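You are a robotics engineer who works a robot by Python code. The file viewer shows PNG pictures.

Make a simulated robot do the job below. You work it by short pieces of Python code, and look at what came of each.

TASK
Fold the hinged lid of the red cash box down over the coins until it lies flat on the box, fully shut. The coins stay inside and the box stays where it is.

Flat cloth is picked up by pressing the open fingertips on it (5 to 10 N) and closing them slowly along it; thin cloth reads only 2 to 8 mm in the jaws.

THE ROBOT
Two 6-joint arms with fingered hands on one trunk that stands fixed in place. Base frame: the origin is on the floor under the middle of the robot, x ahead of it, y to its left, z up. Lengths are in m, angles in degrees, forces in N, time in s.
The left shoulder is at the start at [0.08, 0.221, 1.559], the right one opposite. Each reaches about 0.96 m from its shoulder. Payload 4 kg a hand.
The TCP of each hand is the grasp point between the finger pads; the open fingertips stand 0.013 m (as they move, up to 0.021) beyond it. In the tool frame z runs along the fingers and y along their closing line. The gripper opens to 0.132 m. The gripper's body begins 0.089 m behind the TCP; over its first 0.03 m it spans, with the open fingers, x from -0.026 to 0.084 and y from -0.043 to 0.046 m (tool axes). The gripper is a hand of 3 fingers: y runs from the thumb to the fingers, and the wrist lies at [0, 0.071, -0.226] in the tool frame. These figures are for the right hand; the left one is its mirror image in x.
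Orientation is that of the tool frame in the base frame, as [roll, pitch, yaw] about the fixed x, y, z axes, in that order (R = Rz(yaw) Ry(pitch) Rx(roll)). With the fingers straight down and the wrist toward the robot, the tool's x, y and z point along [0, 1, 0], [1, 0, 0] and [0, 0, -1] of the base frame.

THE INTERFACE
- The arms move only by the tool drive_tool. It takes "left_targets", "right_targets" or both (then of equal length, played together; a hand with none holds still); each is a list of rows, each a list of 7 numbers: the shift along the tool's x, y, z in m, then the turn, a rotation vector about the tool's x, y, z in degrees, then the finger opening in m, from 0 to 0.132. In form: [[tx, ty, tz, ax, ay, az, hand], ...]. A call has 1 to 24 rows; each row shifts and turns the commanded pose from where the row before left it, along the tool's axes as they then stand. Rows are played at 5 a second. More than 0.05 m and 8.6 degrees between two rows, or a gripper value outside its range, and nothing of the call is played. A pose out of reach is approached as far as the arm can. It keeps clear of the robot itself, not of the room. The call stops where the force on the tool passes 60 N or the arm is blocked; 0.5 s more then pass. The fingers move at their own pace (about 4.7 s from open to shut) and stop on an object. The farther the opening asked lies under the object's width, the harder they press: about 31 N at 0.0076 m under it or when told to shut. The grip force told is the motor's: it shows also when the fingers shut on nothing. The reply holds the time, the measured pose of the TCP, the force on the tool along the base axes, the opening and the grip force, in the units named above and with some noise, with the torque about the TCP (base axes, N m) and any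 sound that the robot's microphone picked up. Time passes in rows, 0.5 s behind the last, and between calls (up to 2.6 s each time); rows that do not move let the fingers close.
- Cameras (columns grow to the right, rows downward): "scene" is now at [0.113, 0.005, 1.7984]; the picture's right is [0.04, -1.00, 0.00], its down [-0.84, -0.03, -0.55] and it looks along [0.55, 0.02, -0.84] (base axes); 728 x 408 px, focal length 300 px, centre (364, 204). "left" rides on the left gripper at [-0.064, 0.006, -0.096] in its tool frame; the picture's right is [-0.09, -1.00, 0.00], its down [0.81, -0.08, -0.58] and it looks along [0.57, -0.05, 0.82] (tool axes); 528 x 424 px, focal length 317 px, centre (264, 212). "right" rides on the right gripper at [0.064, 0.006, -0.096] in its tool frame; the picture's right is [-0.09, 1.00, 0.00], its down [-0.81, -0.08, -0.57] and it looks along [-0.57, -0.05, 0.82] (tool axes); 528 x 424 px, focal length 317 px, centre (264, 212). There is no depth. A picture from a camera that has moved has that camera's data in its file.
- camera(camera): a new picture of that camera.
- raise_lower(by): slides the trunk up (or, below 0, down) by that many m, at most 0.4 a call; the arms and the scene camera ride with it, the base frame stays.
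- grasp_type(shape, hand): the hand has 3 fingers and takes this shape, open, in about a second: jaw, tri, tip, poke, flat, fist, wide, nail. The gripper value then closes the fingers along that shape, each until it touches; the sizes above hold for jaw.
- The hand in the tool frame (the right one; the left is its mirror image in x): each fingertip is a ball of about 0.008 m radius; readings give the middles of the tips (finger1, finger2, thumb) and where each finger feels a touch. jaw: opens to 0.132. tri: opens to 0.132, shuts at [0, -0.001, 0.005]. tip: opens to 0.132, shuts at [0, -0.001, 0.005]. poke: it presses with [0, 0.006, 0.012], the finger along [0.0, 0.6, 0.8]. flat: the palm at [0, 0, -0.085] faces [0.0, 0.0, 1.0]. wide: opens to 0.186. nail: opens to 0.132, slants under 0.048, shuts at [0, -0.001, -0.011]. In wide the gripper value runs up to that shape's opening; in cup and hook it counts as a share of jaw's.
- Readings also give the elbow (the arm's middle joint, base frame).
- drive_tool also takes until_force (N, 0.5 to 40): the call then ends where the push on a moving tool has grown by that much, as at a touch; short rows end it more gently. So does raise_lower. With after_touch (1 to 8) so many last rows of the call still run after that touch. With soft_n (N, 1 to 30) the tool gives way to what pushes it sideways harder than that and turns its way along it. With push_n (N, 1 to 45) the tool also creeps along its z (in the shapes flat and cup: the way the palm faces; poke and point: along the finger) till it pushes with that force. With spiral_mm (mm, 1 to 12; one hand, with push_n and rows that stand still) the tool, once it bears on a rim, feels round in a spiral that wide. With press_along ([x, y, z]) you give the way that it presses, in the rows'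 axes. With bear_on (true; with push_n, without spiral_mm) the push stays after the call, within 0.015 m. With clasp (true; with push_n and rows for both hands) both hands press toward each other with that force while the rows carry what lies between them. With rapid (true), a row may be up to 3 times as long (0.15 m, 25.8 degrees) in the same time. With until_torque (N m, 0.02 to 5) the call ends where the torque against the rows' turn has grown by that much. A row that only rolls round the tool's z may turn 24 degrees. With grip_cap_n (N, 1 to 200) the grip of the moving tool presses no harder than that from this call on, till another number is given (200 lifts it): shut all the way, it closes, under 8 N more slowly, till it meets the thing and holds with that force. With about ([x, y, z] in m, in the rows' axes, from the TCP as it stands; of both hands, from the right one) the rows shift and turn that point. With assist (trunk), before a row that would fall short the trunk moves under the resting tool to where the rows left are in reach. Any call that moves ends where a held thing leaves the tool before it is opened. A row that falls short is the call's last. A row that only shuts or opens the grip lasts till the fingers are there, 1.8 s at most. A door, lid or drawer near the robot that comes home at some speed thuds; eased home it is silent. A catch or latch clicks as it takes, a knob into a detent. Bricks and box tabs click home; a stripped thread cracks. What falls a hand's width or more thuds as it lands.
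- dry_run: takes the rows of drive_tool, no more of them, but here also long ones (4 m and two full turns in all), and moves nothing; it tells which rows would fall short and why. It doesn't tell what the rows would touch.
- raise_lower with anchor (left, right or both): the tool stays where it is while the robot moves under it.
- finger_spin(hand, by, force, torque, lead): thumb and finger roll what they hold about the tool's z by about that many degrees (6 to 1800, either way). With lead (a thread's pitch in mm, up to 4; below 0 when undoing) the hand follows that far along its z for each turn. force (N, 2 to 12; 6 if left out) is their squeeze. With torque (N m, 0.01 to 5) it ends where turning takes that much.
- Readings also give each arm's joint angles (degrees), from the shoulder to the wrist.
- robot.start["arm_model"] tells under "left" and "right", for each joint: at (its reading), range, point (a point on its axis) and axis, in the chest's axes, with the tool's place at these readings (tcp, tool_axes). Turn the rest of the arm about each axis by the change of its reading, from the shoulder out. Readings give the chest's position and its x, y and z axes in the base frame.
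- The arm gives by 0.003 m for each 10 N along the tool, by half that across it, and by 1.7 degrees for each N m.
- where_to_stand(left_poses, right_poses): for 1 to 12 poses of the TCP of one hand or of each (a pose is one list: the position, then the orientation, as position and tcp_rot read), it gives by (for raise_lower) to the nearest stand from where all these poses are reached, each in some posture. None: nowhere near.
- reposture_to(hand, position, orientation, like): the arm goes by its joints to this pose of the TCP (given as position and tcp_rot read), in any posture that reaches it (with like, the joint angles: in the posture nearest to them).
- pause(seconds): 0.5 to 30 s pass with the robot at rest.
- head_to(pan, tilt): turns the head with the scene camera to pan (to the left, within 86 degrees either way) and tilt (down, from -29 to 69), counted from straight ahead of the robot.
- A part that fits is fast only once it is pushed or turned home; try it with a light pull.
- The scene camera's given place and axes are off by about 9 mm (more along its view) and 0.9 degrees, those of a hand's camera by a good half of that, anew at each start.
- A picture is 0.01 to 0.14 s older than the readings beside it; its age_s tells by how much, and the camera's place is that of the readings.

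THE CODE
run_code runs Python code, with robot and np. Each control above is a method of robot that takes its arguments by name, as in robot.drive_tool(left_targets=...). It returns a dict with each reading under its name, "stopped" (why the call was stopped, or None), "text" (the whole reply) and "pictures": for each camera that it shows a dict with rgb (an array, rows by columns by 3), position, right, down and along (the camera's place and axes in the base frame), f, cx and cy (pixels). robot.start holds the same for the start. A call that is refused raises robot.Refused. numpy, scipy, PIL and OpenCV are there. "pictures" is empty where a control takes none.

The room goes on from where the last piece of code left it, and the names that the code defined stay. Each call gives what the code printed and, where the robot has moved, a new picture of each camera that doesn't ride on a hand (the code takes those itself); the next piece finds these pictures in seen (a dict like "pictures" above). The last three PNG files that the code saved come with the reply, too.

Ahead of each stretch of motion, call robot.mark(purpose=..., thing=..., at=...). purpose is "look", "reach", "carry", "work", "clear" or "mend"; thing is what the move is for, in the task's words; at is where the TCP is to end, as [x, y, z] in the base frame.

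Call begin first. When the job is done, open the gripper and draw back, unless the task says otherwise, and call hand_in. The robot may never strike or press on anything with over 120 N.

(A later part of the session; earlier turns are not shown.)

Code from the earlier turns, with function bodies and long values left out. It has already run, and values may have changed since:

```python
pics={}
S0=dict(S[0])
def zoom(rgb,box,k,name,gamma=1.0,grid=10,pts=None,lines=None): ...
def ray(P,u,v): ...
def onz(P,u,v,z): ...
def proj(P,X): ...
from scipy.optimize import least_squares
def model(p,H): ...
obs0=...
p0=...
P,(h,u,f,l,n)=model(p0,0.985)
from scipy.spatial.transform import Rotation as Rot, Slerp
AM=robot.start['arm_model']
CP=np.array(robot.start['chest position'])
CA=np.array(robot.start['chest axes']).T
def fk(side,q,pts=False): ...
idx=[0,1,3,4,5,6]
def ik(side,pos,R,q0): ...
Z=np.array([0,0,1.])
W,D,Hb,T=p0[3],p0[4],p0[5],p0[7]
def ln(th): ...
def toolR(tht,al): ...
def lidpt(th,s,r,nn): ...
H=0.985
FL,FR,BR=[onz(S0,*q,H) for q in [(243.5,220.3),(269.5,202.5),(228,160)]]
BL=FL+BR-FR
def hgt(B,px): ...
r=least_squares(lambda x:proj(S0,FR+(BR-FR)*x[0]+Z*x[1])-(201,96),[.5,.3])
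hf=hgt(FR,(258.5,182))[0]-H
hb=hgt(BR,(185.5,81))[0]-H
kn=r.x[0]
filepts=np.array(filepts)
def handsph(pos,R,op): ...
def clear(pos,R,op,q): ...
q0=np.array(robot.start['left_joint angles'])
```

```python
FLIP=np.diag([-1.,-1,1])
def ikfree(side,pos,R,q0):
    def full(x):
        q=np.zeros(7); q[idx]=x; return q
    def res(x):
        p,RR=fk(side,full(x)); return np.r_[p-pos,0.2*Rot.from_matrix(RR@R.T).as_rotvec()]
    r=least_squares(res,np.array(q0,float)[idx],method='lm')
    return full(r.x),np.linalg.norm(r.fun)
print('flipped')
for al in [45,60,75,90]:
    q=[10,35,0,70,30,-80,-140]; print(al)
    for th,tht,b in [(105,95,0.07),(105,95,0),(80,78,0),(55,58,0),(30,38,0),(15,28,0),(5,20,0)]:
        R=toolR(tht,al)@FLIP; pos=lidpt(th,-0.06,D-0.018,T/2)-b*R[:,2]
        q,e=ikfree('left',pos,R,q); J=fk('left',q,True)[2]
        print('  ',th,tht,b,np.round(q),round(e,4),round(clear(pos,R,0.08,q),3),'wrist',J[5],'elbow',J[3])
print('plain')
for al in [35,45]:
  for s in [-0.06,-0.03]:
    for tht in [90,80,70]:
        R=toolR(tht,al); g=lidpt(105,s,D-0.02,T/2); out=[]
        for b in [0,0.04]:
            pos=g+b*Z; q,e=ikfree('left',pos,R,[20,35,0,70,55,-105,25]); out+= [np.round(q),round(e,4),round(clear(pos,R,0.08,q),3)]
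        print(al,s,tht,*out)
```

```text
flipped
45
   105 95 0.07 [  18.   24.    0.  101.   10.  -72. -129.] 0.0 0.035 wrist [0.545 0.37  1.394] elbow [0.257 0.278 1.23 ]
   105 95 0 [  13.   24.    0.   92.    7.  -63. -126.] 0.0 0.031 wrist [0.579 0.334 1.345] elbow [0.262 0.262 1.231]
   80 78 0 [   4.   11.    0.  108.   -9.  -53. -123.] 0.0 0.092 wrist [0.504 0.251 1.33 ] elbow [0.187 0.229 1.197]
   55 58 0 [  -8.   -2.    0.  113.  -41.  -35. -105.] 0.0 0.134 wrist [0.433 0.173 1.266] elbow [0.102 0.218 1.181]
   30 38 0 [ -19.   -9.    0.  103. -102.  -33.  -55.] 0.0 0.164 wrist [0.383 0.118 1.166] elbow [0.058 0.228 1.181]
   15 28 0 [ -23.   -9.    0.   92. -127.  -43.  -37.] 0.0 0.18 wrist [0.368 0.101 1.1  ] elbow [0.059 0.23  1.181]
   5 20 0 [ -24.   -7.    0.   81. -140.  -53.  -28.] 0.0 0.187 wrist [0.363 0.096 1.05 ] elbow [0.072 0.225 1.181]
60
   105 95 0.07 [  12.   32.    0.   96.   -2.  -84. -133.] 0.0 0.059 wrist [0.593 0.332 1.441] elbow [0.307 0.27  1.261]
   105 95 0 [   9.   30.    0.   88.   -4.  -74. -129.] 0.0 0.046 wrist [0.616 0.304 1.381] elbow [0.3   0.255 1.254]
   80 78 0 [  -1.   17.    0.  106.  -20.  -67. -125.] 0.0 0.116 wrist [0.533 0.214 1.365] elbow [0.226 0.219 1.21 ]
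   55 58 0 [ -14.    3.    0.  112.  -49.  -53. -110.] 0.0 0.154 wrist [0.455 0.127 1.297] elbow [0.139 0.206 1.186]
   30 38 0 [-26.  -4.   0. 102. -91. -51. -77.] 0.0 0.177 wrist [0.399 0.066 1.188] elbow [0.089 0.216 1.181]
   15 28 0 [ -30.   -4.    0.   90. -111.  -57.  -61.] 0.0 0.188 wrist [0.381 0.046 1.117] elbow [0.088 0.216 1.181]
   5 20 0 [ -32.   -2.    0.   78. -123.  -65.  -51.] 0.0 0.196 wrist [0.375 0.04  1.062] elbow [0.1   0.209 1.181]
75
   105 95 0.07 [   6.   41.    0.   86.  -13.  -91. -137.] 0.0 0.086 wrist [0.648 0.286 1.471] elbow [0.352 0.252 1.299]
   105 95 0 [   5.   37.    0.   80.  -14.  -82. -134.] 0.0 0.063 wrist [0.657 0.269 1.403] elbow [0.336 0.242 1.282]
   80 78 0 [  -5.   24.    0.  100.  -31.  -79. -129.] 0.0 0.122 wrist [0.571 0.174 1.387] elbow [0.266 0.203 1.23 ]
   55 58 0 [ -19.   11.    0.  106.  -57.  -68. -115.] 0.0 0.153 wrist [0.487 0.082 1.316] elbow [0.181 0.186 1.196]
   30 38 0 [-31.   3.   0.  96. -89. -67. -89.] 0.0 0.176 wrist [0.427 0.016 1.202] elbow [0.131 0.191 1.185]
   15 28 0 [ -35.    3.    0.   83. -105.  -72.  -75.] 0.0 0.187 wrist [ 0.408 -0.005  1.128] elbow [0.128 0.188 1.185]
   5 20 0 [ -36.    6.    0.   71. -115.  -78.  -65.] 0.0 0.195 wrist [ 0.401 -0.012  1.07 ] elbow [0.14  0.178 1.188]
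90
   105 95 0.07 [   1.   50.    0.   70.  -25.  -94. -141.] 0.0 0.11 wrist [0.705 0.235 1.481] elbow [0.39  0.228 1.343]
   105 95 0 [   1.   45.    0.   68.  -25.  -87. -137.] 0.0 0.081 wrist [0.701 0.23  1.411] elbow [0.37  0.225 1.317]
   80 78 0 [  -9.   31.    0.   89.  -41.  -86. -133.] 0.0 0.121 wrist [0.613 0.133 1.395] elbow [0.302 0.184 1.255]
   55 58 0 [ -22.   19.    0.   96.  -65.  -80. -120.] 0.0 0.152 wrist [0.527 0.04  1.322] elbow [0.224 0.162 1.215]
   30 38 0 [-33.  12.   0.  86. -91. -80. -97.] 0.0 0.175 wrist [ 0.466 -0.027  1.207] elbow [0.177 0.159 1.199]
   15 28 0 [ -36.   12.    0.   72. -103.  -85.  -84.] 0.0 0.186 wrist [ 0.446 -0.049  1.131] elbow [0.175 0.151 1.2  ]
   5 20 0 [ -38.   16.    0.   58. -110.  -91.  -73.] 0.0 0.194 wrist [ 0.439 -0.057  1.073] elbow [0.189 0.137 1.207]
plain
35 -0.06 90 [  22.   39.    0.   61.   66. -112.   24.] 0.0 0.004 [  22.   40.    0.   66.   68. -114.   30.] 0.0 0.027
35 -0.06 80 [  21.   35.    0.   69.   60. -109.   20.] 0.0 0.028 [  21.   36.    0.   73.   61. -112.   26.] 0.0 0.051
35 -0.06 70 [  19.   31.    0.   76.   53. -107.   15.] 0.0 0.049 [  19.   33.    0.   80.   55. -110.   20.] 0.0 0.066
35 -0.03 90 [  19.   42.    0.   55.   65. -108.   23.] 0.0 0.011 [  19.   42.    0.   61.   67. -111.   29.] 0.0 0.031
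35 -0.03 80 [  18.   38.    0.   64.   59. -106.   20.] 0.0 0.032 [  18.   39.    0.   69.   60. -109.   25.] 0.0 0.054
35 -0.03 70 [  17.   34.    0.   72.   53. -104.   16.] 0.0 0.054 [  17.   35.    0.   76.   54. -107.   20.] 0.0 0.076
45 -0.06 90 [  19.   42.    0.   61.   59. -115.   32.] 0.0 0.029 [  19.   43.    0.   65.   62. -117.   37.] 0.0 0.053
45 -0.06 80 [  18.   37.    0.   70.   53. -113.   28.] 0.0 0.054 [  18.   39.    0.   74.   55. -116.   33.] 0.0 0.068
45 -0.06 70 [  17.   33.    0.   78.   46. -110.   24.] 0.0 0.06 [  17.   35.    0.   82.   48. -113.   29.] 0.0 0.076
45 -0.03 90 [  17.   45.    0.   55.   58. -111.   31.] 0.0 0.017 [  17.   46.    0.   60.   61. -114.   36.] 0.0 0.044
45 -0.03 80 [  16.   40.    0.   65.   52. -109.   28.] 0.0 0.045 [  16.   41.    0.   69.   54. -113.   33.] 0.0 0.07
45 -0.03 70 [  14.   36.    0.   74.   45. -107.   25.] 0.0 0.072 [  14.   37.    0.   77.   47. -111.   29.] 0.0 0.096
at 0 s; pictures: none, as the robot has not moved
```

```python
def tri(views):
    A=np.zeros((3,3)); b=np.zeros(3)
    for P,px in views:
        d=ray(P,*px); M=np.eye(3)-np.outer(d,d); A+=M; b+=M@P['position']
    X=np.linalg.solve(A,b); return X,[np.round(proj(P,X)-px,1) for P,px in views]
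Xb,e=tri([(pics['left'],(463,185)),(S0,(121,245))]); print('binder back bottom',Xb,e,hgt(Xb,(35,191)),onz(pics['left'],150,378,Xb[2]))
def pose(r,side='left'): return np.array(r[side+'_position']),Rot.from_euler('xyz',r[side+'_tcp_rot'],degrees=True).as_matrix()
def rows_from(p,R,path):
    rows=[]
    for p2,R2,op in path:
        rows.append([*map(float,R.T@(p2-p)),*map(float,Rot.from_matrix(R.T@R2).as_rotvec(degrees=True)),float(op)]); p,R=p2,R2
    return rows
pS,RS=pose(robot.start)
Rg=toolR(98,90)@FLIP; g=lidpt(105,-0.055,D-0.018,T/2); pre=g-0.08*Rg[:,2]
c1=pS+np.array([0.0,-0.05,0.27]); c2=np.array([0.52,0.34,1.31])
tt=np.linspace(0,1,400)[:,None]; B=(1-tt)**3*pS+3*(1-tt)**2*tt*c1+3*(1-tt)*tt**2*c2+tt**3*pre
Ls=np.r_[0,np.cumsum(np.linalg.norm(np.diff(B,axis=0),axis=1))]
N=23; v=np.minimum(1,np.minimum((np.arange(N)+1)/3,(N-np.arange(N))/4)); sfrac=np.cumsum(v)/v.sum()
sl=Slerp([0,1],Rot.from_matrix([RS,Rg]))
w=np.r_[0.3,0.7,np.ones(15),0.6,0.3,np.zeros(4)]; rfrac=np.clip(np.cumsum(w)/w.sum(),0,1)
path=[(np.array([np.interp(s*Ls[-1],Ls,B[:,k]) for k in range(3)]),sl(rf).as_matrix(),0.09) for s,rf in zip(sfrac,rfrac)]
q=q0
for i,(p,R,op) in enumerate(path):
    q,e=ikfree('left',p,R,q); print(i,p,np.round(q),round(e,4),round(clear(p,R,0.11,q),3),'left of cabinet',round(-(p-np.array([0.316,0.223,0]))@u,3))
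rows=rows_from(pS,RS,path)
print(np.linalg.norm(np.array(rows)[:,:3],axis=1).max(),np.linalg.norm(np.array(rows)[:,3:6],axis=1).max())
print(robot.dry_run(left_targets=rows)['text'])
def handcam(p,R):
    P=pics['left']; M=R@RS.T
    return dict(position=p+M@(P['position']-pS),right=M@P['right'],down=M@P['down'],along=M@P['along'],f=P['f'],cx=P['cx'],cy=P['cy'])
for i in [14,15,16,17,22]:
    print(i,{k:np.round(proj(handcam(*path[i][:2]),v)).tolist() for k,v in model(p0,H)[0].items() if k in('bL','bR','fL','fR','ltL','ltR')})
```

```text
binder back bottom [0.431 0.58  1.073] [array([10407.7, 52242.9]), array([30.3,  1.3])] (np.float64(1.381492781913883), array([ 13.86 , -19.086])) [0.431 0.461 1.073]
0 [0.443 0.591 0.952] [  40.   33.    0.   49.  -28. -111.  -46.] 0.0 0.104 left of cabinet 0.154
1 [0.444 0.587 0.972] [  40.   30.    0.   57.  -30. -113.  -53.] 0.0 0.099 left of cabinet 0.15
2 [0.445 0.579 1.002] [  38.   28.    0.   66.  -34. -116.  -64.] 0.0 0.095 left of cabinet 0.144
3 [0.447 0.569 1.032] [  37.   26.    0.   74.  -37. -117.  -74.] 0.0 0.09 left of cabinet 0.136
4 [0.45  0.557 1.061] [  36.   24.    0.   81.  -40. -118.  -83.] 0.0 0.091 left of cabinet 0.126
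5 [0.454 0.544 1.089] [  34.   24.    0.   88.  -41. -118.  -92.] 0.0 0.097 left of cabinet 0.114
6 [0.46  0.529 1.116] [  32.   23.    0.   93.  -42. -119. -100.] 0.0 0.093 left of cabinet 0.1
7 [0.467 0.513 1.141] [  30.   23.    0.   97.  -43. -119. -108.] 0.0 0.081 left of cabinet 0.083
8 [0.476 0.495 1.165] [  28.   24.    0.  101.  -43. -119. -115.] 0.0 0.075 left of cabinet 0.065
9 [0.486 0.475 1.188] [  26.   25.    0.  104.  -42. -119. -121.] 0.0 0.078 left of cabinet 0.044
10 [0.499 0.455 1.207] [  23.   26.    0.  106.  -41. -119. -127.] 0.0 0.091 left of cabinet 0.021
11 [0.514 0.434 1.225] [  20.   27.    0.  107.  -39. -119. -132.] 0.0 0.108 left of cabinet -0.005
12 [0.531 0.412 1.24 ] [  18.   29.    0.  107.  -37. -119. -136.] 0.0 0.085 left of cabinet -0.032
13 [0.55  0.391 1.252] [  15.   31.    0.  106.  -35. -118. -139.] 0.0 0.063 left of cabinet -0.06
14 [0.572 0.37  1.261] [  12.   33.    0.  105.  -32. -116. -142.] 0.0 0.054 left of cabinet -0.09
15 [0.595 0.35  1.268] [  10.   36.    0.  102.  -28. -114. -145.] 0.0 0.064 left of cabinet -0.121
16 [0.62  0.332 1.271] [   8.   38.    0.   98.  -25. -111. -148.] 0.0 0.054 left of cabinet -0.152
17 [0.647 0.316 1.272] [   7.   40.    0.   93.  -23. -108. -149.] 0.0 0.047 left of cabinet -0.182
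18 [0.674 0.301 1.271] [   5.   43.    0.   87.  -22. -105. -148.] 0.0 0.058 left of cabinet -0.213
19 [0.703 0.288 1.267] [   4.   47.    0.   79.  -22. -101. -145.] 0.0 0.077 left of cabinet -0.242
20 [0.724 0.28  1.264] [   3.   50.    0.   73.  -22.  -98. -143.] 0.0 0.094 left of cabinet -0.264
21 [0.739 0.275 1.261] [   2.   52.    0.   68.  -22.  -96. -142.] 0.0 0.106 left of cabinet -0.278
22 [0.746 0.273 1.259] [   2.   53.    0.   66.  -22.  -95. -141.] 0.0 0.112 left of cabinet -0.285
0.03126585308999029 7.835327143028399
left hand would fall short: row 3, 4, 5, 6, 7, 21, 22, 23 (row 3: joint 5 at its end (1 is at the shoulder); short by 0.012 m and 3.0 degrees; another posture of the arm reaches the last pose; with assist the robot looks for a place from which the rows are in reach)
left fingertips at the last pose, as now bent (base frame): [[0.686, 0.225, 1.265], [0.704, 0.209, 1.265], [0.794, 0.327, 1.246]]
14 {'bL': [221.0, 170.0], 'fL': [76.0, 93.0], 'ltL': [227.0, 299.0], 'bR': [157.0, 295.0], 'fR': [49.0, 248.0], 'ltR': [138.0, 422.0]}
15 {'bL': [244.0, 152.0], 'fL': [94.0, 92.0], 'ltL': [265.0, 270.0], 'bR': [194.0, 291.0], 'fR': [86.0, 253.0], 'ltR': [188.0, 415.0]}
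16 {'bL': [259.0, 128.0], 'fL': [105.0, 87.0], 'ltL': [292.0, 232.0], 'bR': [225.0, 283.0], 'fR': [116.0, 255.0], 'ltR': [232.0, 406.0]}
17 {'bL': [262.0, 99.0], 'fL': [103.0, 71.0], 'ltL': [302.0, 188.0], 'bR': [240.0, 271.0], 'fR': [129.0, 249.0], 'ltR': [253.0, 393.0]}
22 {'bL': [231.0, -28.0], 'fL': [35.0, -50.0], 'ltL': [256.0, -40.0], 'bR': [224.0, 219.0], 'fR': [96.0, 198.0], 'ltR': [232.0, 342.0]}
at 0 s; pictures: scene
```

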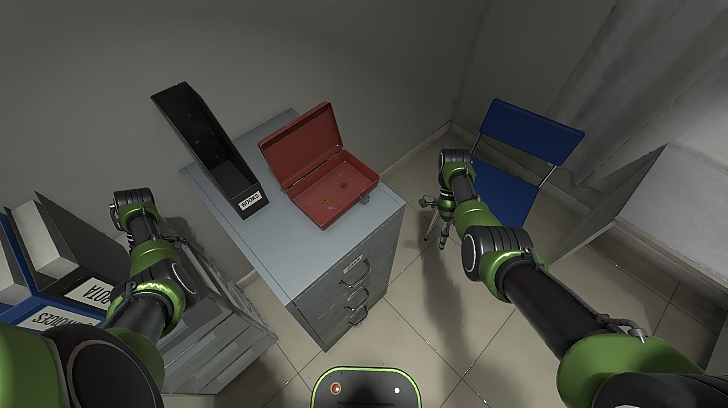

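```python
Xb,e=tri([(pics['left'],(150,378)),(S0,(121,245))]); Xf=onz(pics['left'],463,185,Xb[2]); print('binder back bottom',Xb,e,hgt(Xb,(35,191)),Xf)
binder=np.array([Xb+(Xf-Xb)*a+Z*b for a in np.linspace(0,1,20) for b in np.linspace(0,0.33,20)])
qe,e=ikfree('left',pre,Rg,[2,53,0,66,-22,-95,-141])
qc1=np.array([36,14,0,105,-25,-104,-80.]); qc2=np.array([8,26,0,120,-22,-97,-140.])
def jb(t): return (1-t)**3*q0+3*(1-t)**2*t*qc1+3*(1-t)*t**2*qc2+t**3*qe
ts=np.linspace(0,1,300); FK=[fk('left',jb(t)) for t in ts]
off=pS-FK[0][0]
cost=np.r_[0,np.cumsum([np.hypot(np.linalg.norm(b[0]-a[0])/0.05,np.degrees(Rot.from_matrix(a[1].T@b[1]).magnitude())/8.6) for a,b in zip(FK[:-1],FK[1:])])]
N=24; v=np.minimum(1,np.minimum((np.arange(N)+1)/3,(N-np.arange(N))/3)); sfrac=np.cumsum(v)/v.sum()
path=[]
for i,s in enumerate(sfrac):
    t=np.interp(s*cost[-1],cost,ts); q=jb(t); p,R=fk('left',q); R=Rot.from_matrix(R).as_matrix(); p=p+off*(1-t); path.append((p,R,0.09))
    print(i,p,R[:,2],np.round(q),round(clear(p,R,0.11,q),3),'left of cabinet',round(-(p-np.array([0.316,0.223,0]))@u,3),'binder',round(min(np.linalg.norm(binder-c,axis=1).min()-r for c,r in handsph(p,R,0.13)),3))
rows=rows_from(pS,RS,path)
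print(np.linalg.norm(np.array(rows)[:,:3],axis=1).max(),np.linalg.norm(np.array(rows)[:,3:6],axis=1).max())
print(robot.dry_run(left_targets=rows)['text'])
for i in [14,15,16,17,18,19]:
    print(i,{k:np.round(proj(handcam(*path[i][:2]),v)).tolist() for k,v in model(p0,H)[0].items() if k in('bL','bR','fL','fR','ltL','ltR')})
```

```text
binder back bottom [0.522 0.837 0.882] [array([ 6.1, -1.6]), array([ 0.4, -1.6])] (np.float64(1.1944316259764802), array([ 1.696, -2.613])) [0.328 0.61  0.882]
0 [0.45  0.593 0.946] [ 0.029  0.002 -1.   ] [  41.   33.    0.   49.  -26. -110.  -45.] 0.107 left of cabinet 0.15 binder 0.037
1 [0.462 0.592 0.957] [ 0.079  0.005 -0.997] [  40.   31.    0.   54.  -26. -109.  -48.] 0.103 left of cabinet 0.14 binder 0.044
2 [0.48  0.587 0.974] [ 0.146  0.004 -0.989] [  39.   29.    0.   61.  -26. -109.  -53.] 0.097 left of cabinet 0.124 binder 0.056
3 [0.497 0.58  0.993] [ 0.202 -0.002 -0.979] [  38.   28.    0.   66.  -26. -108.  -58.] 0.088 left of cabinet 0.107 binder 0.069
4 [0.512 0.571 1.012] [ 0.25  -0.014 -0.968] [  37.   26.    0.   72.  -26. -107.  -63.] 0.081 left of cabinet 0.089 binder 0.083
5 [0.526 0.56  1.032] [ 0.288 -0.029 -0.957] [  36.   25.    0.   76.  -25. -106.  -68.] 0.069 left of cabinet 0.071 binder 0.098
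6 [0.54  0.548 1.051] [ 0.318 -0.047 -0.947] [  34.   25.    0.   81.  -25. -106.  -72.] 0.052 left of cabinet 0.053 binder 0.114
7 [0.552 0.534 1.07 ] [ 0.34  -0.066 -0.938] [  33.   24.    0.   84.  -25. -105.  -77.] 0.034 left of cabinet 0.035 binder 0.131
8 [0.564 0.52  1.089] [ 0.355 -0.086 -0.931] [  31.   24.    0.   88.  -25. -104.  -82.] 0.016 left of cabinet 0.017 binder 0.149
9 [0.574 0.505 1.107] [ 0.363 -0.106 -0.926] [  29.   24.    0.   91.  -25. -104.  -87.] -0.002 left of cabinet -0.002 binder 0.165
10 [0.585 0.489 1.124] [ 0.364 -0.124 -0.923] [  28.   24.    0.   93.  -24. -103.  -91.] -0.004 left of cabinet -0.02 binder 0.183
11 [0.595 0.472 1.141] [ 0.36  -0.141 -0.922] [  26.   24.    0.   95.  -24. -102.  -96.] 0.014 left of cabinet -0.038 binder 0.203
12 [0.605 0.456 1.157] [ 0.35  -0.154 -0.924] [  24.   25.    0.   97.  -24. -102. -101.] 0.035 left of cabinet -0.057 binder 0.218
13 [0.615 0.439 1.173] [ 0.335 -0.165 -0.928] [  22.   26.    0.   98.  -24. -101. -106.] 0.031 left of cabinet -0.075 binder 0.232
14 [0.625 0.422 1.187] [ 0.315 -0.171 -0.934] [  20.   27.    0.   99.  -24. -100. -110.] 0.008 left of cabinet -0.095 binder 0.248
15 [0.636 0.404 1.201] [ 0.29  -0.174 -0.941] [  18.   28.    0.   99.  -23. -100. -115.] -0.003 left of cabinet -0.114 binder 0.266
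16 [0.647 0.387 1.214] [ 0.262 -0.172 -0.95 ] [  15.   30.    0.   99.  -23.  -99. -120.] 0.014 left of cabinet -0.135 binder 0.287
17 [0.66  0.369 1.226] [ 0.228 -0.166 -0.959] [  13.   32.    0.   97.  -23.  -98. -124.] 0.026 left of cabinet -0.157 binder 0.31
18 [0.675 0.35  1.237] [ 0.189 -0.156 -0.97 ] [  11.   35.    0.   95.  -23.  -97. -129.] -0.003 left of cabinet -0.18 binder 0.336
19 [0.691 0.331 1.246] [ 0.142 -0.143 -0.979] [   8.   38.    0.   91.  -23.  -97. -133.] 0.018 left of cabinet -0.205 binder 0.365
20 [0.709 0.312 1.254] [ 0.085 -0.128 -0.988] [   6.   42.    0.   86.  -22.  -96. -137.] 0.05 left of cabinet -0.231 binder 0.398
21 [0.729 0.292 1.259] [ 0.009 -0.113 -0.994] [   4.   47.    0.   78.  -22.  -95. -140.] 0.083 left of cabinet -0.259 binder 0.433
22 [0.741 0.279 1.26 ] [-0.056 -0.105 -0.993] [   3.   51.    0.   70.  -22.  -95. -141.] 0.103 left of cabinet -0.277 binder 0.456
23 [0.746 0.273 1.259] [-0.094 -0.103 -0.99 ] [   2.   53.    0.   66.  -22.  -95. -141.] 0.112 left of cabinet -0.285 binder 0.467
0.028332450323627842 6.696284255085523
every row is in reach
left fingertips at the last pose, as now bent (base frame): [[0.686, 0.225, 1.265], [0.704, 0.209, 1.265], [0.794, 0.326, 1.246]]
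14 {'bL': [105.0, 19.0], 'fL': [-230.0, -306.0], 'ltL': [21.0, 243.0], 'bR': [20.0, 155.0], 'fR': [-166.0, 37.0], 'ltR': [-44.0, 299.0]}
15 {'bL': [132.0, 25.0], 'fL': [-170.0, -231.0], 'ltL': [77.0, 236.0], 'bR': [57.0, 173.0], 'fR': [-111.0, 79.0], 'ltR': [11.0, 313.0]}
16 {'bL': [153.0, 26.0], 'fL': [-126.0, -177.0], 'ltL': [123.0, 223.0], 'bR': [89.0, 187.0], 'fR': [-66.0, 112.0], 'ltR': [58.0, 322.0]}
17 {'bL': [170.0, 22.0], 'fL': [-93.0, -138.0], 'ltL': [161.0, 203.0], 'bR': [117.0, 197.0], 'fR': [-29.0, 137.0], 'ltR': [99.0, 330.0]}
18 {'bL': [184.0, 14.0], 'fL': [-66.0, -110.0], 'ltL': [192.0, 174.0], 'bR': [143.0, 204.0], 'fR': [3.0, 157.0], 'ltR': [135.0, 334.0]}
19 {'bL': [194.0, 2.0], 'fL': [-44.0, -89.0], 'ltL': [216.0, 135.0], 'bR': [166.0, 208.0], 'fR': [30.0, 172.0], 'ltR': [166.0, 336.0]}
at 0 s; pictures: scene
```

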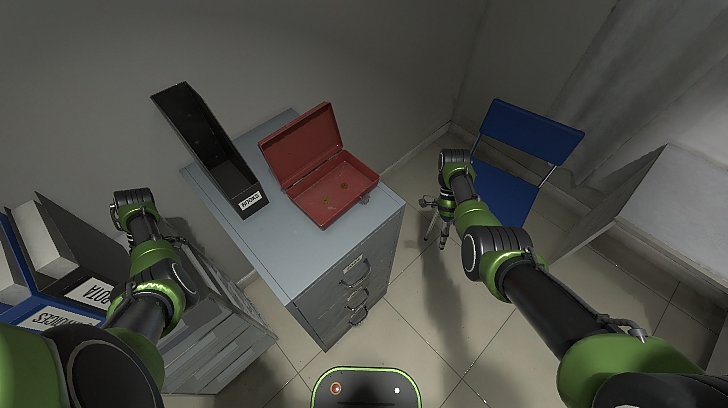

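```python
c1=pS+np.array([0.03,-0.08,0.27]); c2=np.array([0.50,0.31,1.33])
B=(1-tt)**3*pS+3*(1-tt)**2*tt*c1+3*(1-tt)*tt**2*c2+tt**3*pre
Ls=np.r_[0,np.cumsum(np.linalg.norm(np.diff(B,axis=0),axis=1))]
def wayin(s):
    p=np.array([np.interp(s*Ls[-1],Ls,B[:,k]) for k in range(3)])
    R=sl(min(1,s/0.78)).as_matrix()
    d=p-np.array([0.08,0.221,0]); d[2]=0; d/=np.linalg.norm(d)
    tilt=np.interp(s,[0,0.1,0.2,0.55,0.75,0.9,1],[0,8,11,11,5,0,0])
    return p,Rot.from_rotvec(np.cross(d,Z)*np.radians(tilt)).as_matrix()@R
def ease(N,a=3,b=3):
    v=np.minimum(1,np.minimum((np.arange(N)+1)/a,(N-np.arange(N))/b)); return np.cumsum(v)/v.sum()
S1=0.74
path=[(*wayin(s*S1),0.09) for s in ease(19)]
q=q0
for i,(p,R,op) in enumerate(path+[(*wayin(s),0.09) for s in np.linspace(S1,1,7)[1:]]):
    q,e=ikfree('left',p,R,q); print(i,p,np.round(q),round(clear(p,R,0.12,q),3),'left of cabinet',round(-(p-np.array([0.316,0.223,0]))@u,3),'binder',round(min(np.linalg.norm(binder-c,axis=1).min()-r for c,r in handsph(p,R,0.13)),3))
rows=rows_from(pS,RS,path)
print(np.linalg.norm(np.array(rows)[:,:3],axis=1).max(),np.linalg.norm(np.array(rows)[:,3:6],axis=1).max())
print(robot.dry_run(left_targets=rows_from(pS,RS,path+[(*wayin(s),0.09) for s in np.linspace(S1,1,5)[1:]]))['text'])
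print({k:np.round(proj(handcam(*path[-1][:2]),v)).tolist() for k,v in model(p0,H)[0].items() if k in('bL','bR','fL','fR','ltL','ltR')})
```

```text
0 [0.444 0.59  0.951] [  40.   32.    0.   51.  -28. -111.  -46.] 0.103 left of cabinet 0.152 binder 0.034
1 [0.446 0.585 0.968] [  39.   28.    0.   61.  -30. -112.  -51.] 0.098 left of cabinet 0.147 binder 0.035
2 [0.449 0.575 0.995] [  38.   23.    0.   73.  -33. -112.  -59.] 0.094 left of cabinet 0.138 binder 0.039
3 [0.453 0.565 1.02 ] [  36.   20.    0.   81.  -36. -112.  -67.] 0.094 left of cabinet 0.129 binder 0.045
4 [0.456 0.553 1.046] [  35.   18.    0.   88.  -38. -112.  -74.] 0.1 left of cabinet 0.118 binder 0.052
5 [0.46  0.541 1.071] [  33.   17.    0.   94.  -39. -112.  -82.] 0.096 left of cabinet 0.107 binder 0.062
6 [0.464 0.527 1.095] [  31.   17.    0.   99.  -40. -112.  -89.] 0.085 left of cabinet 0.095 binder 0.073
7 [0.469 0.512 1.118] [  29.   16.    0.  103.  -41. -112.  -97.] 0.073 left of cabinet 0.081 binder 0.088
8 [0.475 0.497 1.141] [  28.   16.    0.  107.  -41. -112. -104.] 0.064 left of cabinet 0.067 binder 0.104
9 [0.481 0.48  1.163] [  26.   17.    0.  111.  -41. -112. -110.] 0.066 left of cabinet 0.051 binder 0.124
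10 [0.489 0.463 1.183] [  23.   18.    0.  114.  -40. -112. -117.] 0.078 left of cabinet 0.033 binder 0.145
11 [0.498 0.445 1.203] [  21.   19.    0.  116.  -39. -112. -122.] 0.096 left of cabinet 0.015 binder 0.17
12 [0.508 0.426 1.221] [  19.   20.    0.  118.  -37. -112. -128.] 0.112 left of cabinet -0.006 binder 0.198
13 [0.521 0.406 1.237] [  17.   22.    0.  118.  -36. -112. -133.] 0.091 left of cabinet -0.028 binder 0.23
14 [0.535 0.387 1.251] [  15.   24.    0.  117.  -34. -113. -137.] 0.075 left of cabinet -0.052 binder 0.255
15 [0.552 0.367 1.262] [  12.   27.    0.  116.  -31. -113. -142.] 0.067 left of cabinet -0.078 binder 0.278
16 [0.571 0.349 1.271] [  10.   30.    0.  113.  -28. -112. -145.] 0.07 left of cabinet -0.104 binder 0.302
17 [0.586 0.337 1.275] [   9.   32.    0.  110.  -26. -111. -148.] 0.08 left of cabinet -0.123 binder 0.318
18 [0.593 0.332 1.276] [   9.   33.    0.  109.  -25. -111. -149.] 0.077 left of cabinet -0.132 binder 0.327
19 [0.616 0.317 1.279] [   7.   35.    0.  104.  -21. -109. -152.] 0.063 left of cabinet -0.159 binder 0.352
20 [0.641 0.304 1.279] [   6.   39.    0.   98.  -22. -108. -150.] 0.06 left of cabinet -0.186 binder 0.378
21 [0.667 0.293 1.277] [   4.   42.    0.   90.  -22. -106. -148.] 0.064 left of cabinet -0.213 binder 0.403
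22 [0.693 0.284 1.272] [   3.   46.    0.   82.  -22. -103. -146.] 0.076 left of cabinet -0.238 binder 0.426
23 [0.72  0.278 1.266] [   3.   49.    0.   74.  -22.  -99. -143.] 0.092 left of cabinet -0.262 binder 0.447
24 [0.746 0.273 1.259] [   2.   53.    0.   66.  -22.  -95. -141.] 0.111 left of cabinet -0.285 binder 0.467
0.028103818315216085 8.089746347437949
every row is in reach
left fingertips at the last pose, as now bent (base frame): [[0.686, 0.225, 1.266], [0.703, 0.209, 1.266], [0.794, 0.326, 1.246]]
{'bL': [259.0, 131.0], 'fL': [104.0, 96.0], 'ltL': [305.0, 243.0], 'bR': [228.0, 276.0], 'fR': [121.0, 255.0], 'ltR': [246.0, 391.0]}
at 0 s; pictures: scene
```

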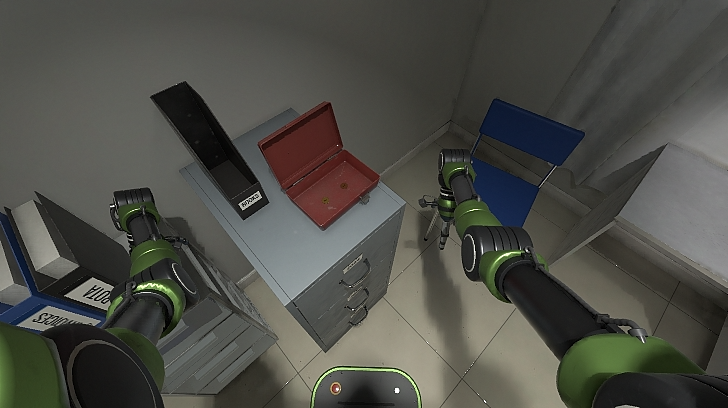

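```python
robot.mark(purpose='reach',thing='lid of the red cash box',at=[float(x) for x in g])
r=robot.drive_tool(left_targets=rows); print(r['text'])
cur=path[-1][:2]
pm,Rm=pose(r); print('err',pm-cur[0],Rot.from_matrix(cur[1].T@Rm).as_rotvec(degrees=True))
def snap(c,n=4):
    S=[robot.camera(camera=c)['pictures'][c] for i in range(n)]
    P=dict(S[-1]); P['rgb']=np.mean([s['rgb'].astype(float) for s in S],0).astype(np.uint8)
    for k in ['position','right','down','along']: P[k]=np.mean([s[k] for s in S],0)
    return P
L1=snap('left')
E=[('bL','bR'),('bR','fR'),('fR','fL'),('fL','bL'),('fL','fbL'),('fbL','bbL'),('bbL','bL'),('lbL','ltL'),('ltL','ltR'),('ltR','lbR'),('ltL','loL'),('loL','loR'),('loR','ltR'),('loL','lboL'),('lboL','lbL')]
def wire(P,p,H):
    M=model(p,H)[0]; return [(proj(P,M[a]),proj(P,M[b])) for a,b in E]
zoom(L1['rgb'],(0,0,528,424),2,'a.png',0.7,20,lines=wire(L1,p0,H))
zoom(L1['rgb'],(70,60,370,424),3,'b.png',0.7,20)
```

```text
clock: 5.2
left_position: [0.5926, 0.3319, 1.2774]
left_tcp_rot: [176.2, -3.0, -35.7]
left_ft_force: [0.4, 0.0, 0.3]
left_wrist_torque: [0.01, -0.03, 0.03]
left_grip_width: 0.0876
left_gripper_force: 0.2
left_shape: jaw
left_fingertips: [[-0.0115, 0.0525, 0.0052], [0.0117, 0.0533, 0.005], [0.0001, -0.0539, 0.0045]]
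left_joint angles: [8.8, 32.2, 0.0, 110.2, -24.9, -111.4, -149.1]
left_elbow: [0.3063, 0.255, 1.2634]
right_position: [0.5997, -0.2211, 0.9422]
right_tcp_rot: [-179.9, 0.1, 90.0]
right_ft_force: [-0.3, -0.2, -0.1]
right_wrist_torque: [-0.05, -0.02, -0.01]
right_grip_width: 0.1319
right_gripper_force: 0.1
right_shape: jaw
right_fingertips: [[0.0115, 0.0742, 0.0055], [-0.0118, 0.0742, 0.0056], [0.0005, -0.0746, 0.0039]]
right_joint angles: [0.0, 38.9, 0.0, 36.9, 0.0, -115.8, 0.0]
right_elbow: [0.3449, -0.2207, 1.2903]
left joints allow a turn about the tool's z of: [30.0, -10.0]
trunk travel left (down, up): [-0.811, 0.029]
chest position: [0.0045, 0.0007, 1.5584]
chest axes: [[1.0, 0.0, -0.0034], [0.0, 1.0, -0.0002], [0.0034, 0.0002, 1.0]]
head pan, tilt: [2.3, 56.6]
err [-0.     0.     0.001] [ 0.041 -0.107  0.074]
at 5 s; pictures: scene, a.png, b.png
```

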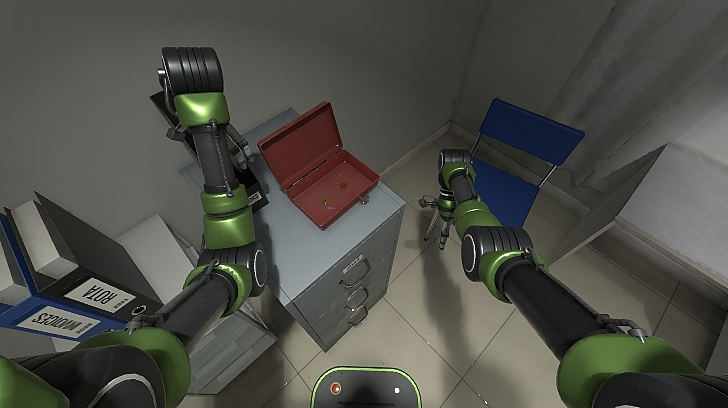

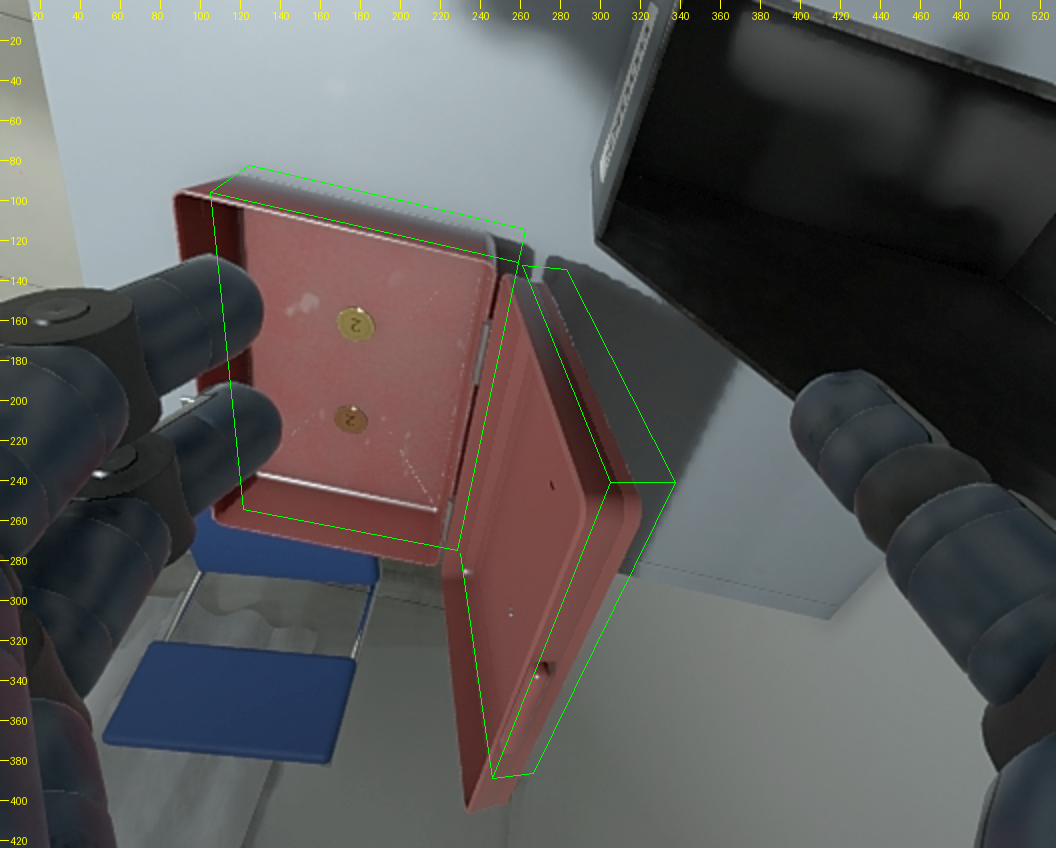

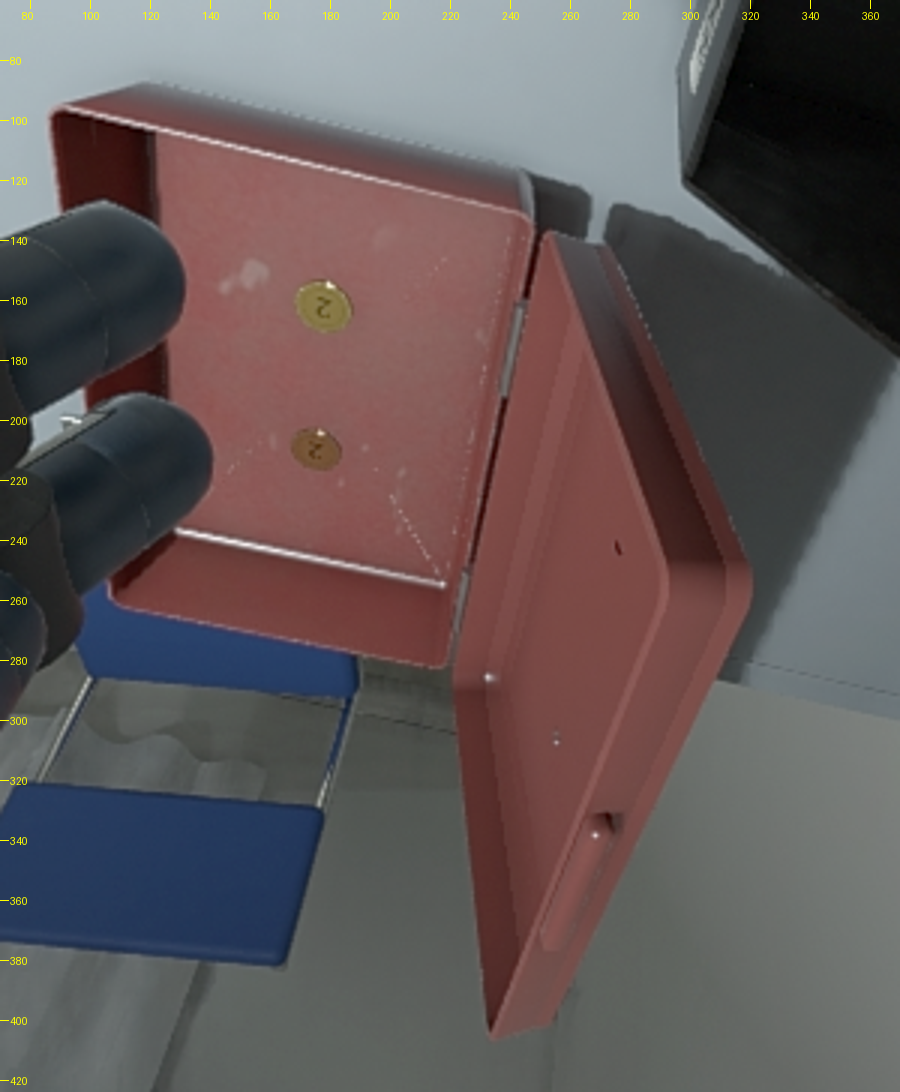

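```python
obs1={'fL':(86.3,94.3),'bL':(249.3,131.7),'bR':(218.3,283.3),'fR':(106,261.3),'fbL':(118.3,86.7),'bbL':(247.3,116.7),'in':(217.7,254.7),'lbL':(251.7,136.7),'ltL':(294.3,255),'loL':(322.3,255),'ltR':(233.3,407.7),'loR':(254.3,401.7),'lboL':(272.3,141),'lbR':(221,284)}
free={'c1':{0:(325.4,200.3),1:(177.7,162)},'c2':{0:(344,185.9),1:(175.3,210)},'spot':{0:(288.4,153.4),1:(276,242.3)},'cab':{0:(290.7,107.5),1:(415,309.5)},'smudge':{0:(295.3,232),1:(168,43.5)}}
def adj(P,d):
    A=np.c_[P['right'],P['down'],P['along']]; A2=A@Rot.from_rotvec(np.radians(d[3:6])).as_matrix()
    Q=dict(P); Q['position']=P['position']+A@d[:3]; Q['right'],Q['down'],Q['along']=A2.T; return Q
def fit(views,obs,free):
    ks=list(free); X0=[tri([(views[i],px) for i,px in free[k].items()])[0] for k in ks]
    def cams(x): return [adj(views[0],x[9:15])]+[adj(V,x[15:21]) for V in views[1:]]
    def res(x):
        M=model(x[:8],x[8])[0]; C=cams(x); o=[]
        for i,ob in enumerate(obs):
            for k,v in ob.items(): o.append((proj(C[i],M[k])-v)/(1.0 if i==0 else 2.0))
        for j,k in enumerate(ks):
            for i,px in free[k].items(): o.append((proj(C[i],x[21+3*j:24+3*j])-px)/(0.5 if i==0 else 0.8))
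        o+= [x[9:12]/np.array([.005,.005,.008]),x[12:15]/0.55,x[15:18]/0.003,x[18:21]/0.3]
        return np.concatenate(o)
    r=least_squares(res,np.r_[p0,0.985,np.zeros(12),np.ravel(X0)],x_scale='jac')
    sd=np.sqrt(np.diag(np.linalg.inv(r.jac.T@r.jac)))
    print('box',np.round(r.x[:9],4).tolist(),'\nsd',sd[:9],'\ncams',r.x[9:21]); print({k:r.x[21+3*j:24+3*j] for j,k in enumerate(ks)}); print(np.round(r.fun,1))
    return r.x,cams(r.x)
x1,C=fit([S0,L1],[obs0,obs1],free)
zoom(L1['rgb'],(70,60,370,424),3,'a.png',0.7,20,lines=wire(C[1],x1[:8],x1[8]))
zoom(S0['rgb'],(250,92,390,240),7,'b.png',0.7,lines=wire(C[0],x1[:8],x1[8]))
```

```text
box [0.7305, 0.1854, -42.8602, 0.2465, 0.1665, 0.0547, 105.7331, 0.0231, 1.0041] 
sd [0.005 0.004 0.349 0.003 0.002 0.002 0.537 0.001 0.006] 
cams [-0.003 -0.003 -0.005 -0.112  0.076  0.419 -0.001 -0.001  0.001  0.27   0.175 -0.073]
{'c1': array([0.641, 0.15 , 1.01 ]), 'c2': array([0.702, 0.095, 1.009]), 'spot': array([0.725, 0.256, 1.134]), 'cab': array([1.092, 0.338, 1.001]), 'smudge': array([0.528, 0.23 , 1.004])}
[-0.3 -0.9 -0.6 -0.1 -0.5 -0.7 -0.5 -2.2 -0.1  2.1  1.6  1.3  0.  -1.1  0.1  0.9 -0.7  0.1 -0.7 -0.2  0.4 -0.1  0.1 -0.6 -0.   1.   1.   0.3  0.5  1.6 -0.5
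  2.  -0.1 -0.1  0.8 -0.  -3.3 -2.2  3.  -0.1  2.1  0.9 -0.6  0.2 -0.9 -0.   0.9  0.   0.1 -1.9 -0.5 -0.2 -0.4 -0.8 -0.7  0.3 -0.1  0.1  0.   0.1  0.1 -0.3
 -0.  -0.2  0.1 -0.5 -0.1 -0.2  0.2  0.6  0.2  0.4 -0.2  0.2 -0.   0.1 -0.5 -0.7 -0.6 -0.2  0.1  0.8 -0.4 -0.3  0.3  0.9  0.6 -0.2]
at 5 s; pictures: a.png, b.png
```

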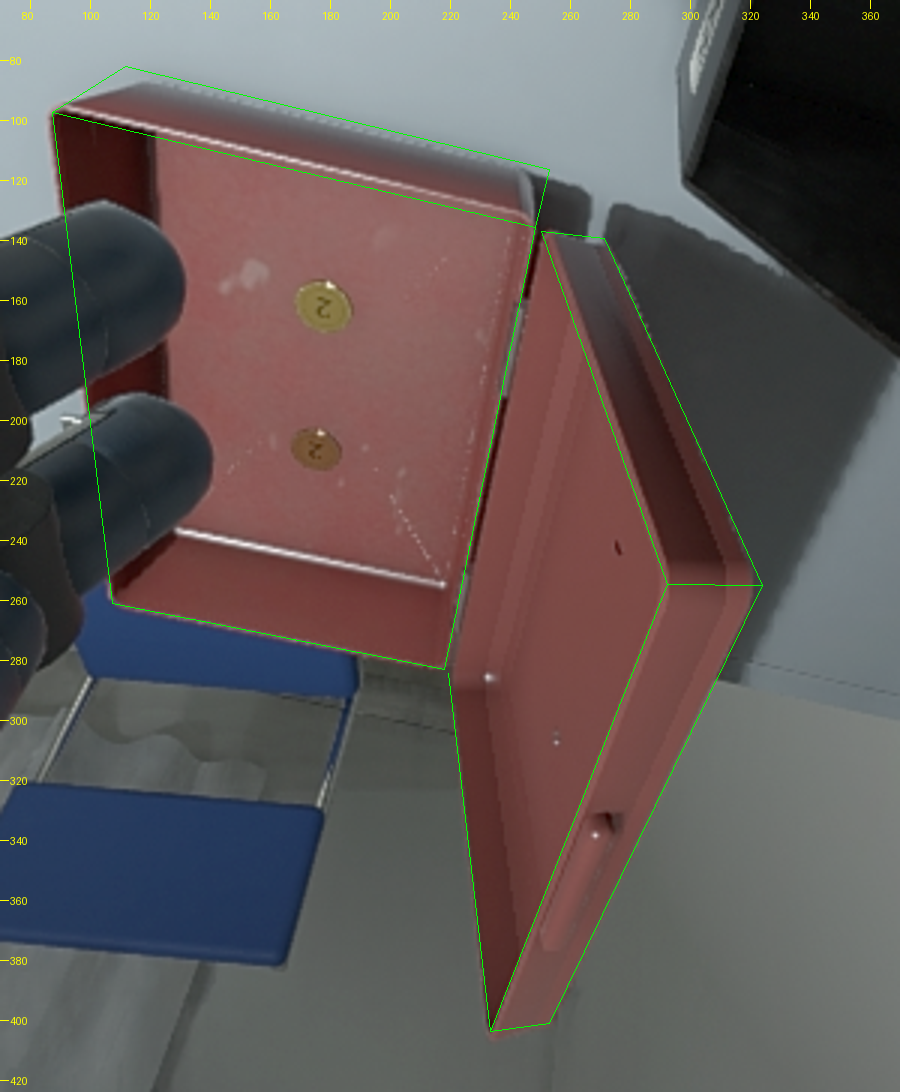

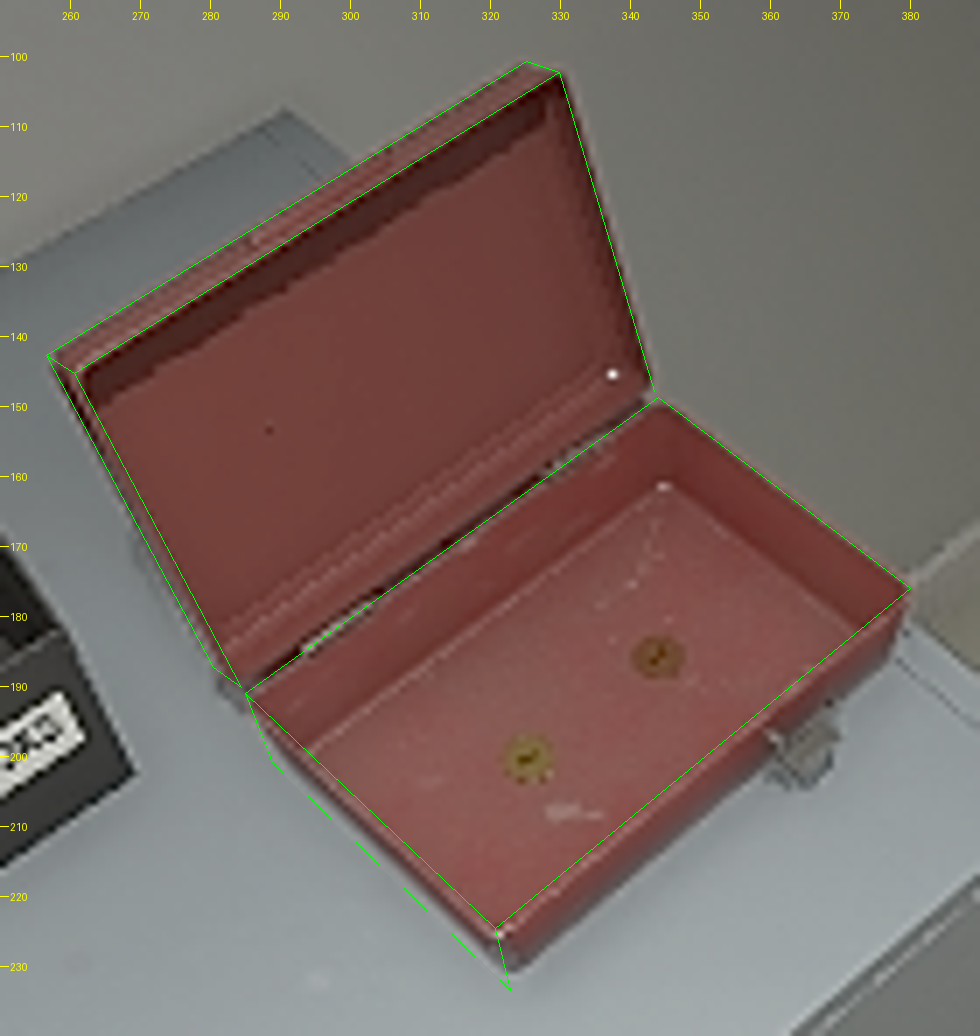

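```python
def setmodel(x):
    global h,u,f,W,D,Hb,T,H,TH0
    H=x[8]; _,(h,u,f,_l,_n)=model(x[:8],H); W,D,Hb,TH0,T=x[3],x[4]+0.002,x[5],x[6],x[7]
setmodel(x1)
k=(S0['position'][2]-H)/(S0['position'][2]-0.985); filepts=S0['position']+(filepts-S0['position'])*k
sG=-0.04
Rg=toolR(100,90)@FLIP; g=lidpt(TH0,sG,D-0.015,T/2); pre=g-0.05*Rg[:,2]
def bez(P,t):
    P=[np.array(p) for p in P]
    while len(P)>1: P=[a*(1-t)+b*t for a,b in zip(P[:-1],P[1:])]
    return P[0]
sl2=Slerp([0,1],Rot.from_matrix([cur[1],Rg]))
ctl=[cur[0],cur[0]+np.array([0.045,-0.04,0.006]),pre+np.array([-0.03,0.005,0.025]),pre]
path=[(bez(ctl,s),sl2(min(s,1)).as_matrix(),0.075) for s in ease(8,2,3)]
q=r['left_joint angles']; cl=[]
for p,R,op in path:
    q,e=ikfree('left',p,R,q); cl.append(clear(p,R,0.09,q)); print(p,np.round(q),round(cl[-1],3))
rows=rows_from(*cur,path); dr=robot.dry_run(left_targets=rows)['text']; print(dr)
def brief(r):
    print({k:r[k] for k in ['stopped','clock','left_position','left_tcp_rot','left_ft_force','left_wrist_torque','left_grip_width','left_gripper_force','left_fingertips','left_joint angles']})
    for ln_ in r['text'].split('\n'):
        if any(w in ln_ for w in ['touch','sound','hear','short','feel']): print(ln_)
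if 'every row' in dr and min(cl)>0.04:
    robot.mark(purpose='reach',thing='lid of the red cash box',at=[float(x) for x in g])
    r=robot.drive_tool(left_targets=rows); brief(r); cur=path[-1][:2]
    pm,Rm=pose(r); print('err',pm-cur[0],Rot.from_matrix(cur[1].T@Rm).as_rotvec(degrees=True))
    L2=snap('left')
    zoom(L2['rgb'],(0,0,528,424),2,'a.png',0.7,20,lines=wire(adj(L2,x1[15:21]),x1[:8],H))
    zoom(L2['rgb'],(40,40,380,424),3,'b.png',0.7,20)
```

```text
[0.604 0.323 1.278] [   8.   34.    0.  107.  -25. -111. -148.] 0.061
[0.628 0.306 1.279] [   6.   37.    0.  101.  -25. -109. -147.] 0.055
[0.654 0.291 1.278] [   4.   40.    0.   94.  -24. -108. -145.] 0.061
[0.68  0.279 1.275] [   3.   44.    0.   87.  -24. -105. -144.] 0.075
[0.705 0.269 1.27 ] [   2.   47.    0.   80.  -23. -102. -142.] 0.092
[0.726 0.262 1.263] [   1.   50.    0.   72.  -22.  -99. -141.] 0.109
[0.738 0.259 1.256] [   1.   52.    0.   67.  -21.  -97. -141.] 0.106
[0.743 0.258 1.253] [   1.   53.    0.   65.  -21.  -95. -140.] 0.103
every row is in reach
left fingertips at the last pose, as now bent (base frame): [[0.696, 0.226, 1.258], [0.714, 0.209, 1.258], [0.777, 0.295, 1.24]]
{'stopped': None, 'clock': 7.3, 'left_position': [0.7424, 0.256, 1.2534], 'left_tcp_rot': [169.8, 0.1, -42.8], 'left_ft_force': [-1.6, -0.7, -0.1], 'left_wrist_torque': [0.03, 0.02, 0.01], 'left_grip_width': 0.0742, 'left_gripper_force': 0.1, 'left_fingertips': [[-0.0117, 0.0443, 0.0047], [0.0117, 0.0446, 0.0052], [-0.0001, -0.047, 0.0045]], 'left_joint angles': [1.2, 51.9, 0.0, 67.4, -21.1, -96.7, -140.8]}
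err [-0.001 -0.002  0.001] [-0.2   -0.088 -0.077]
at 7 s; pictures: scene, a.png, b.png
```

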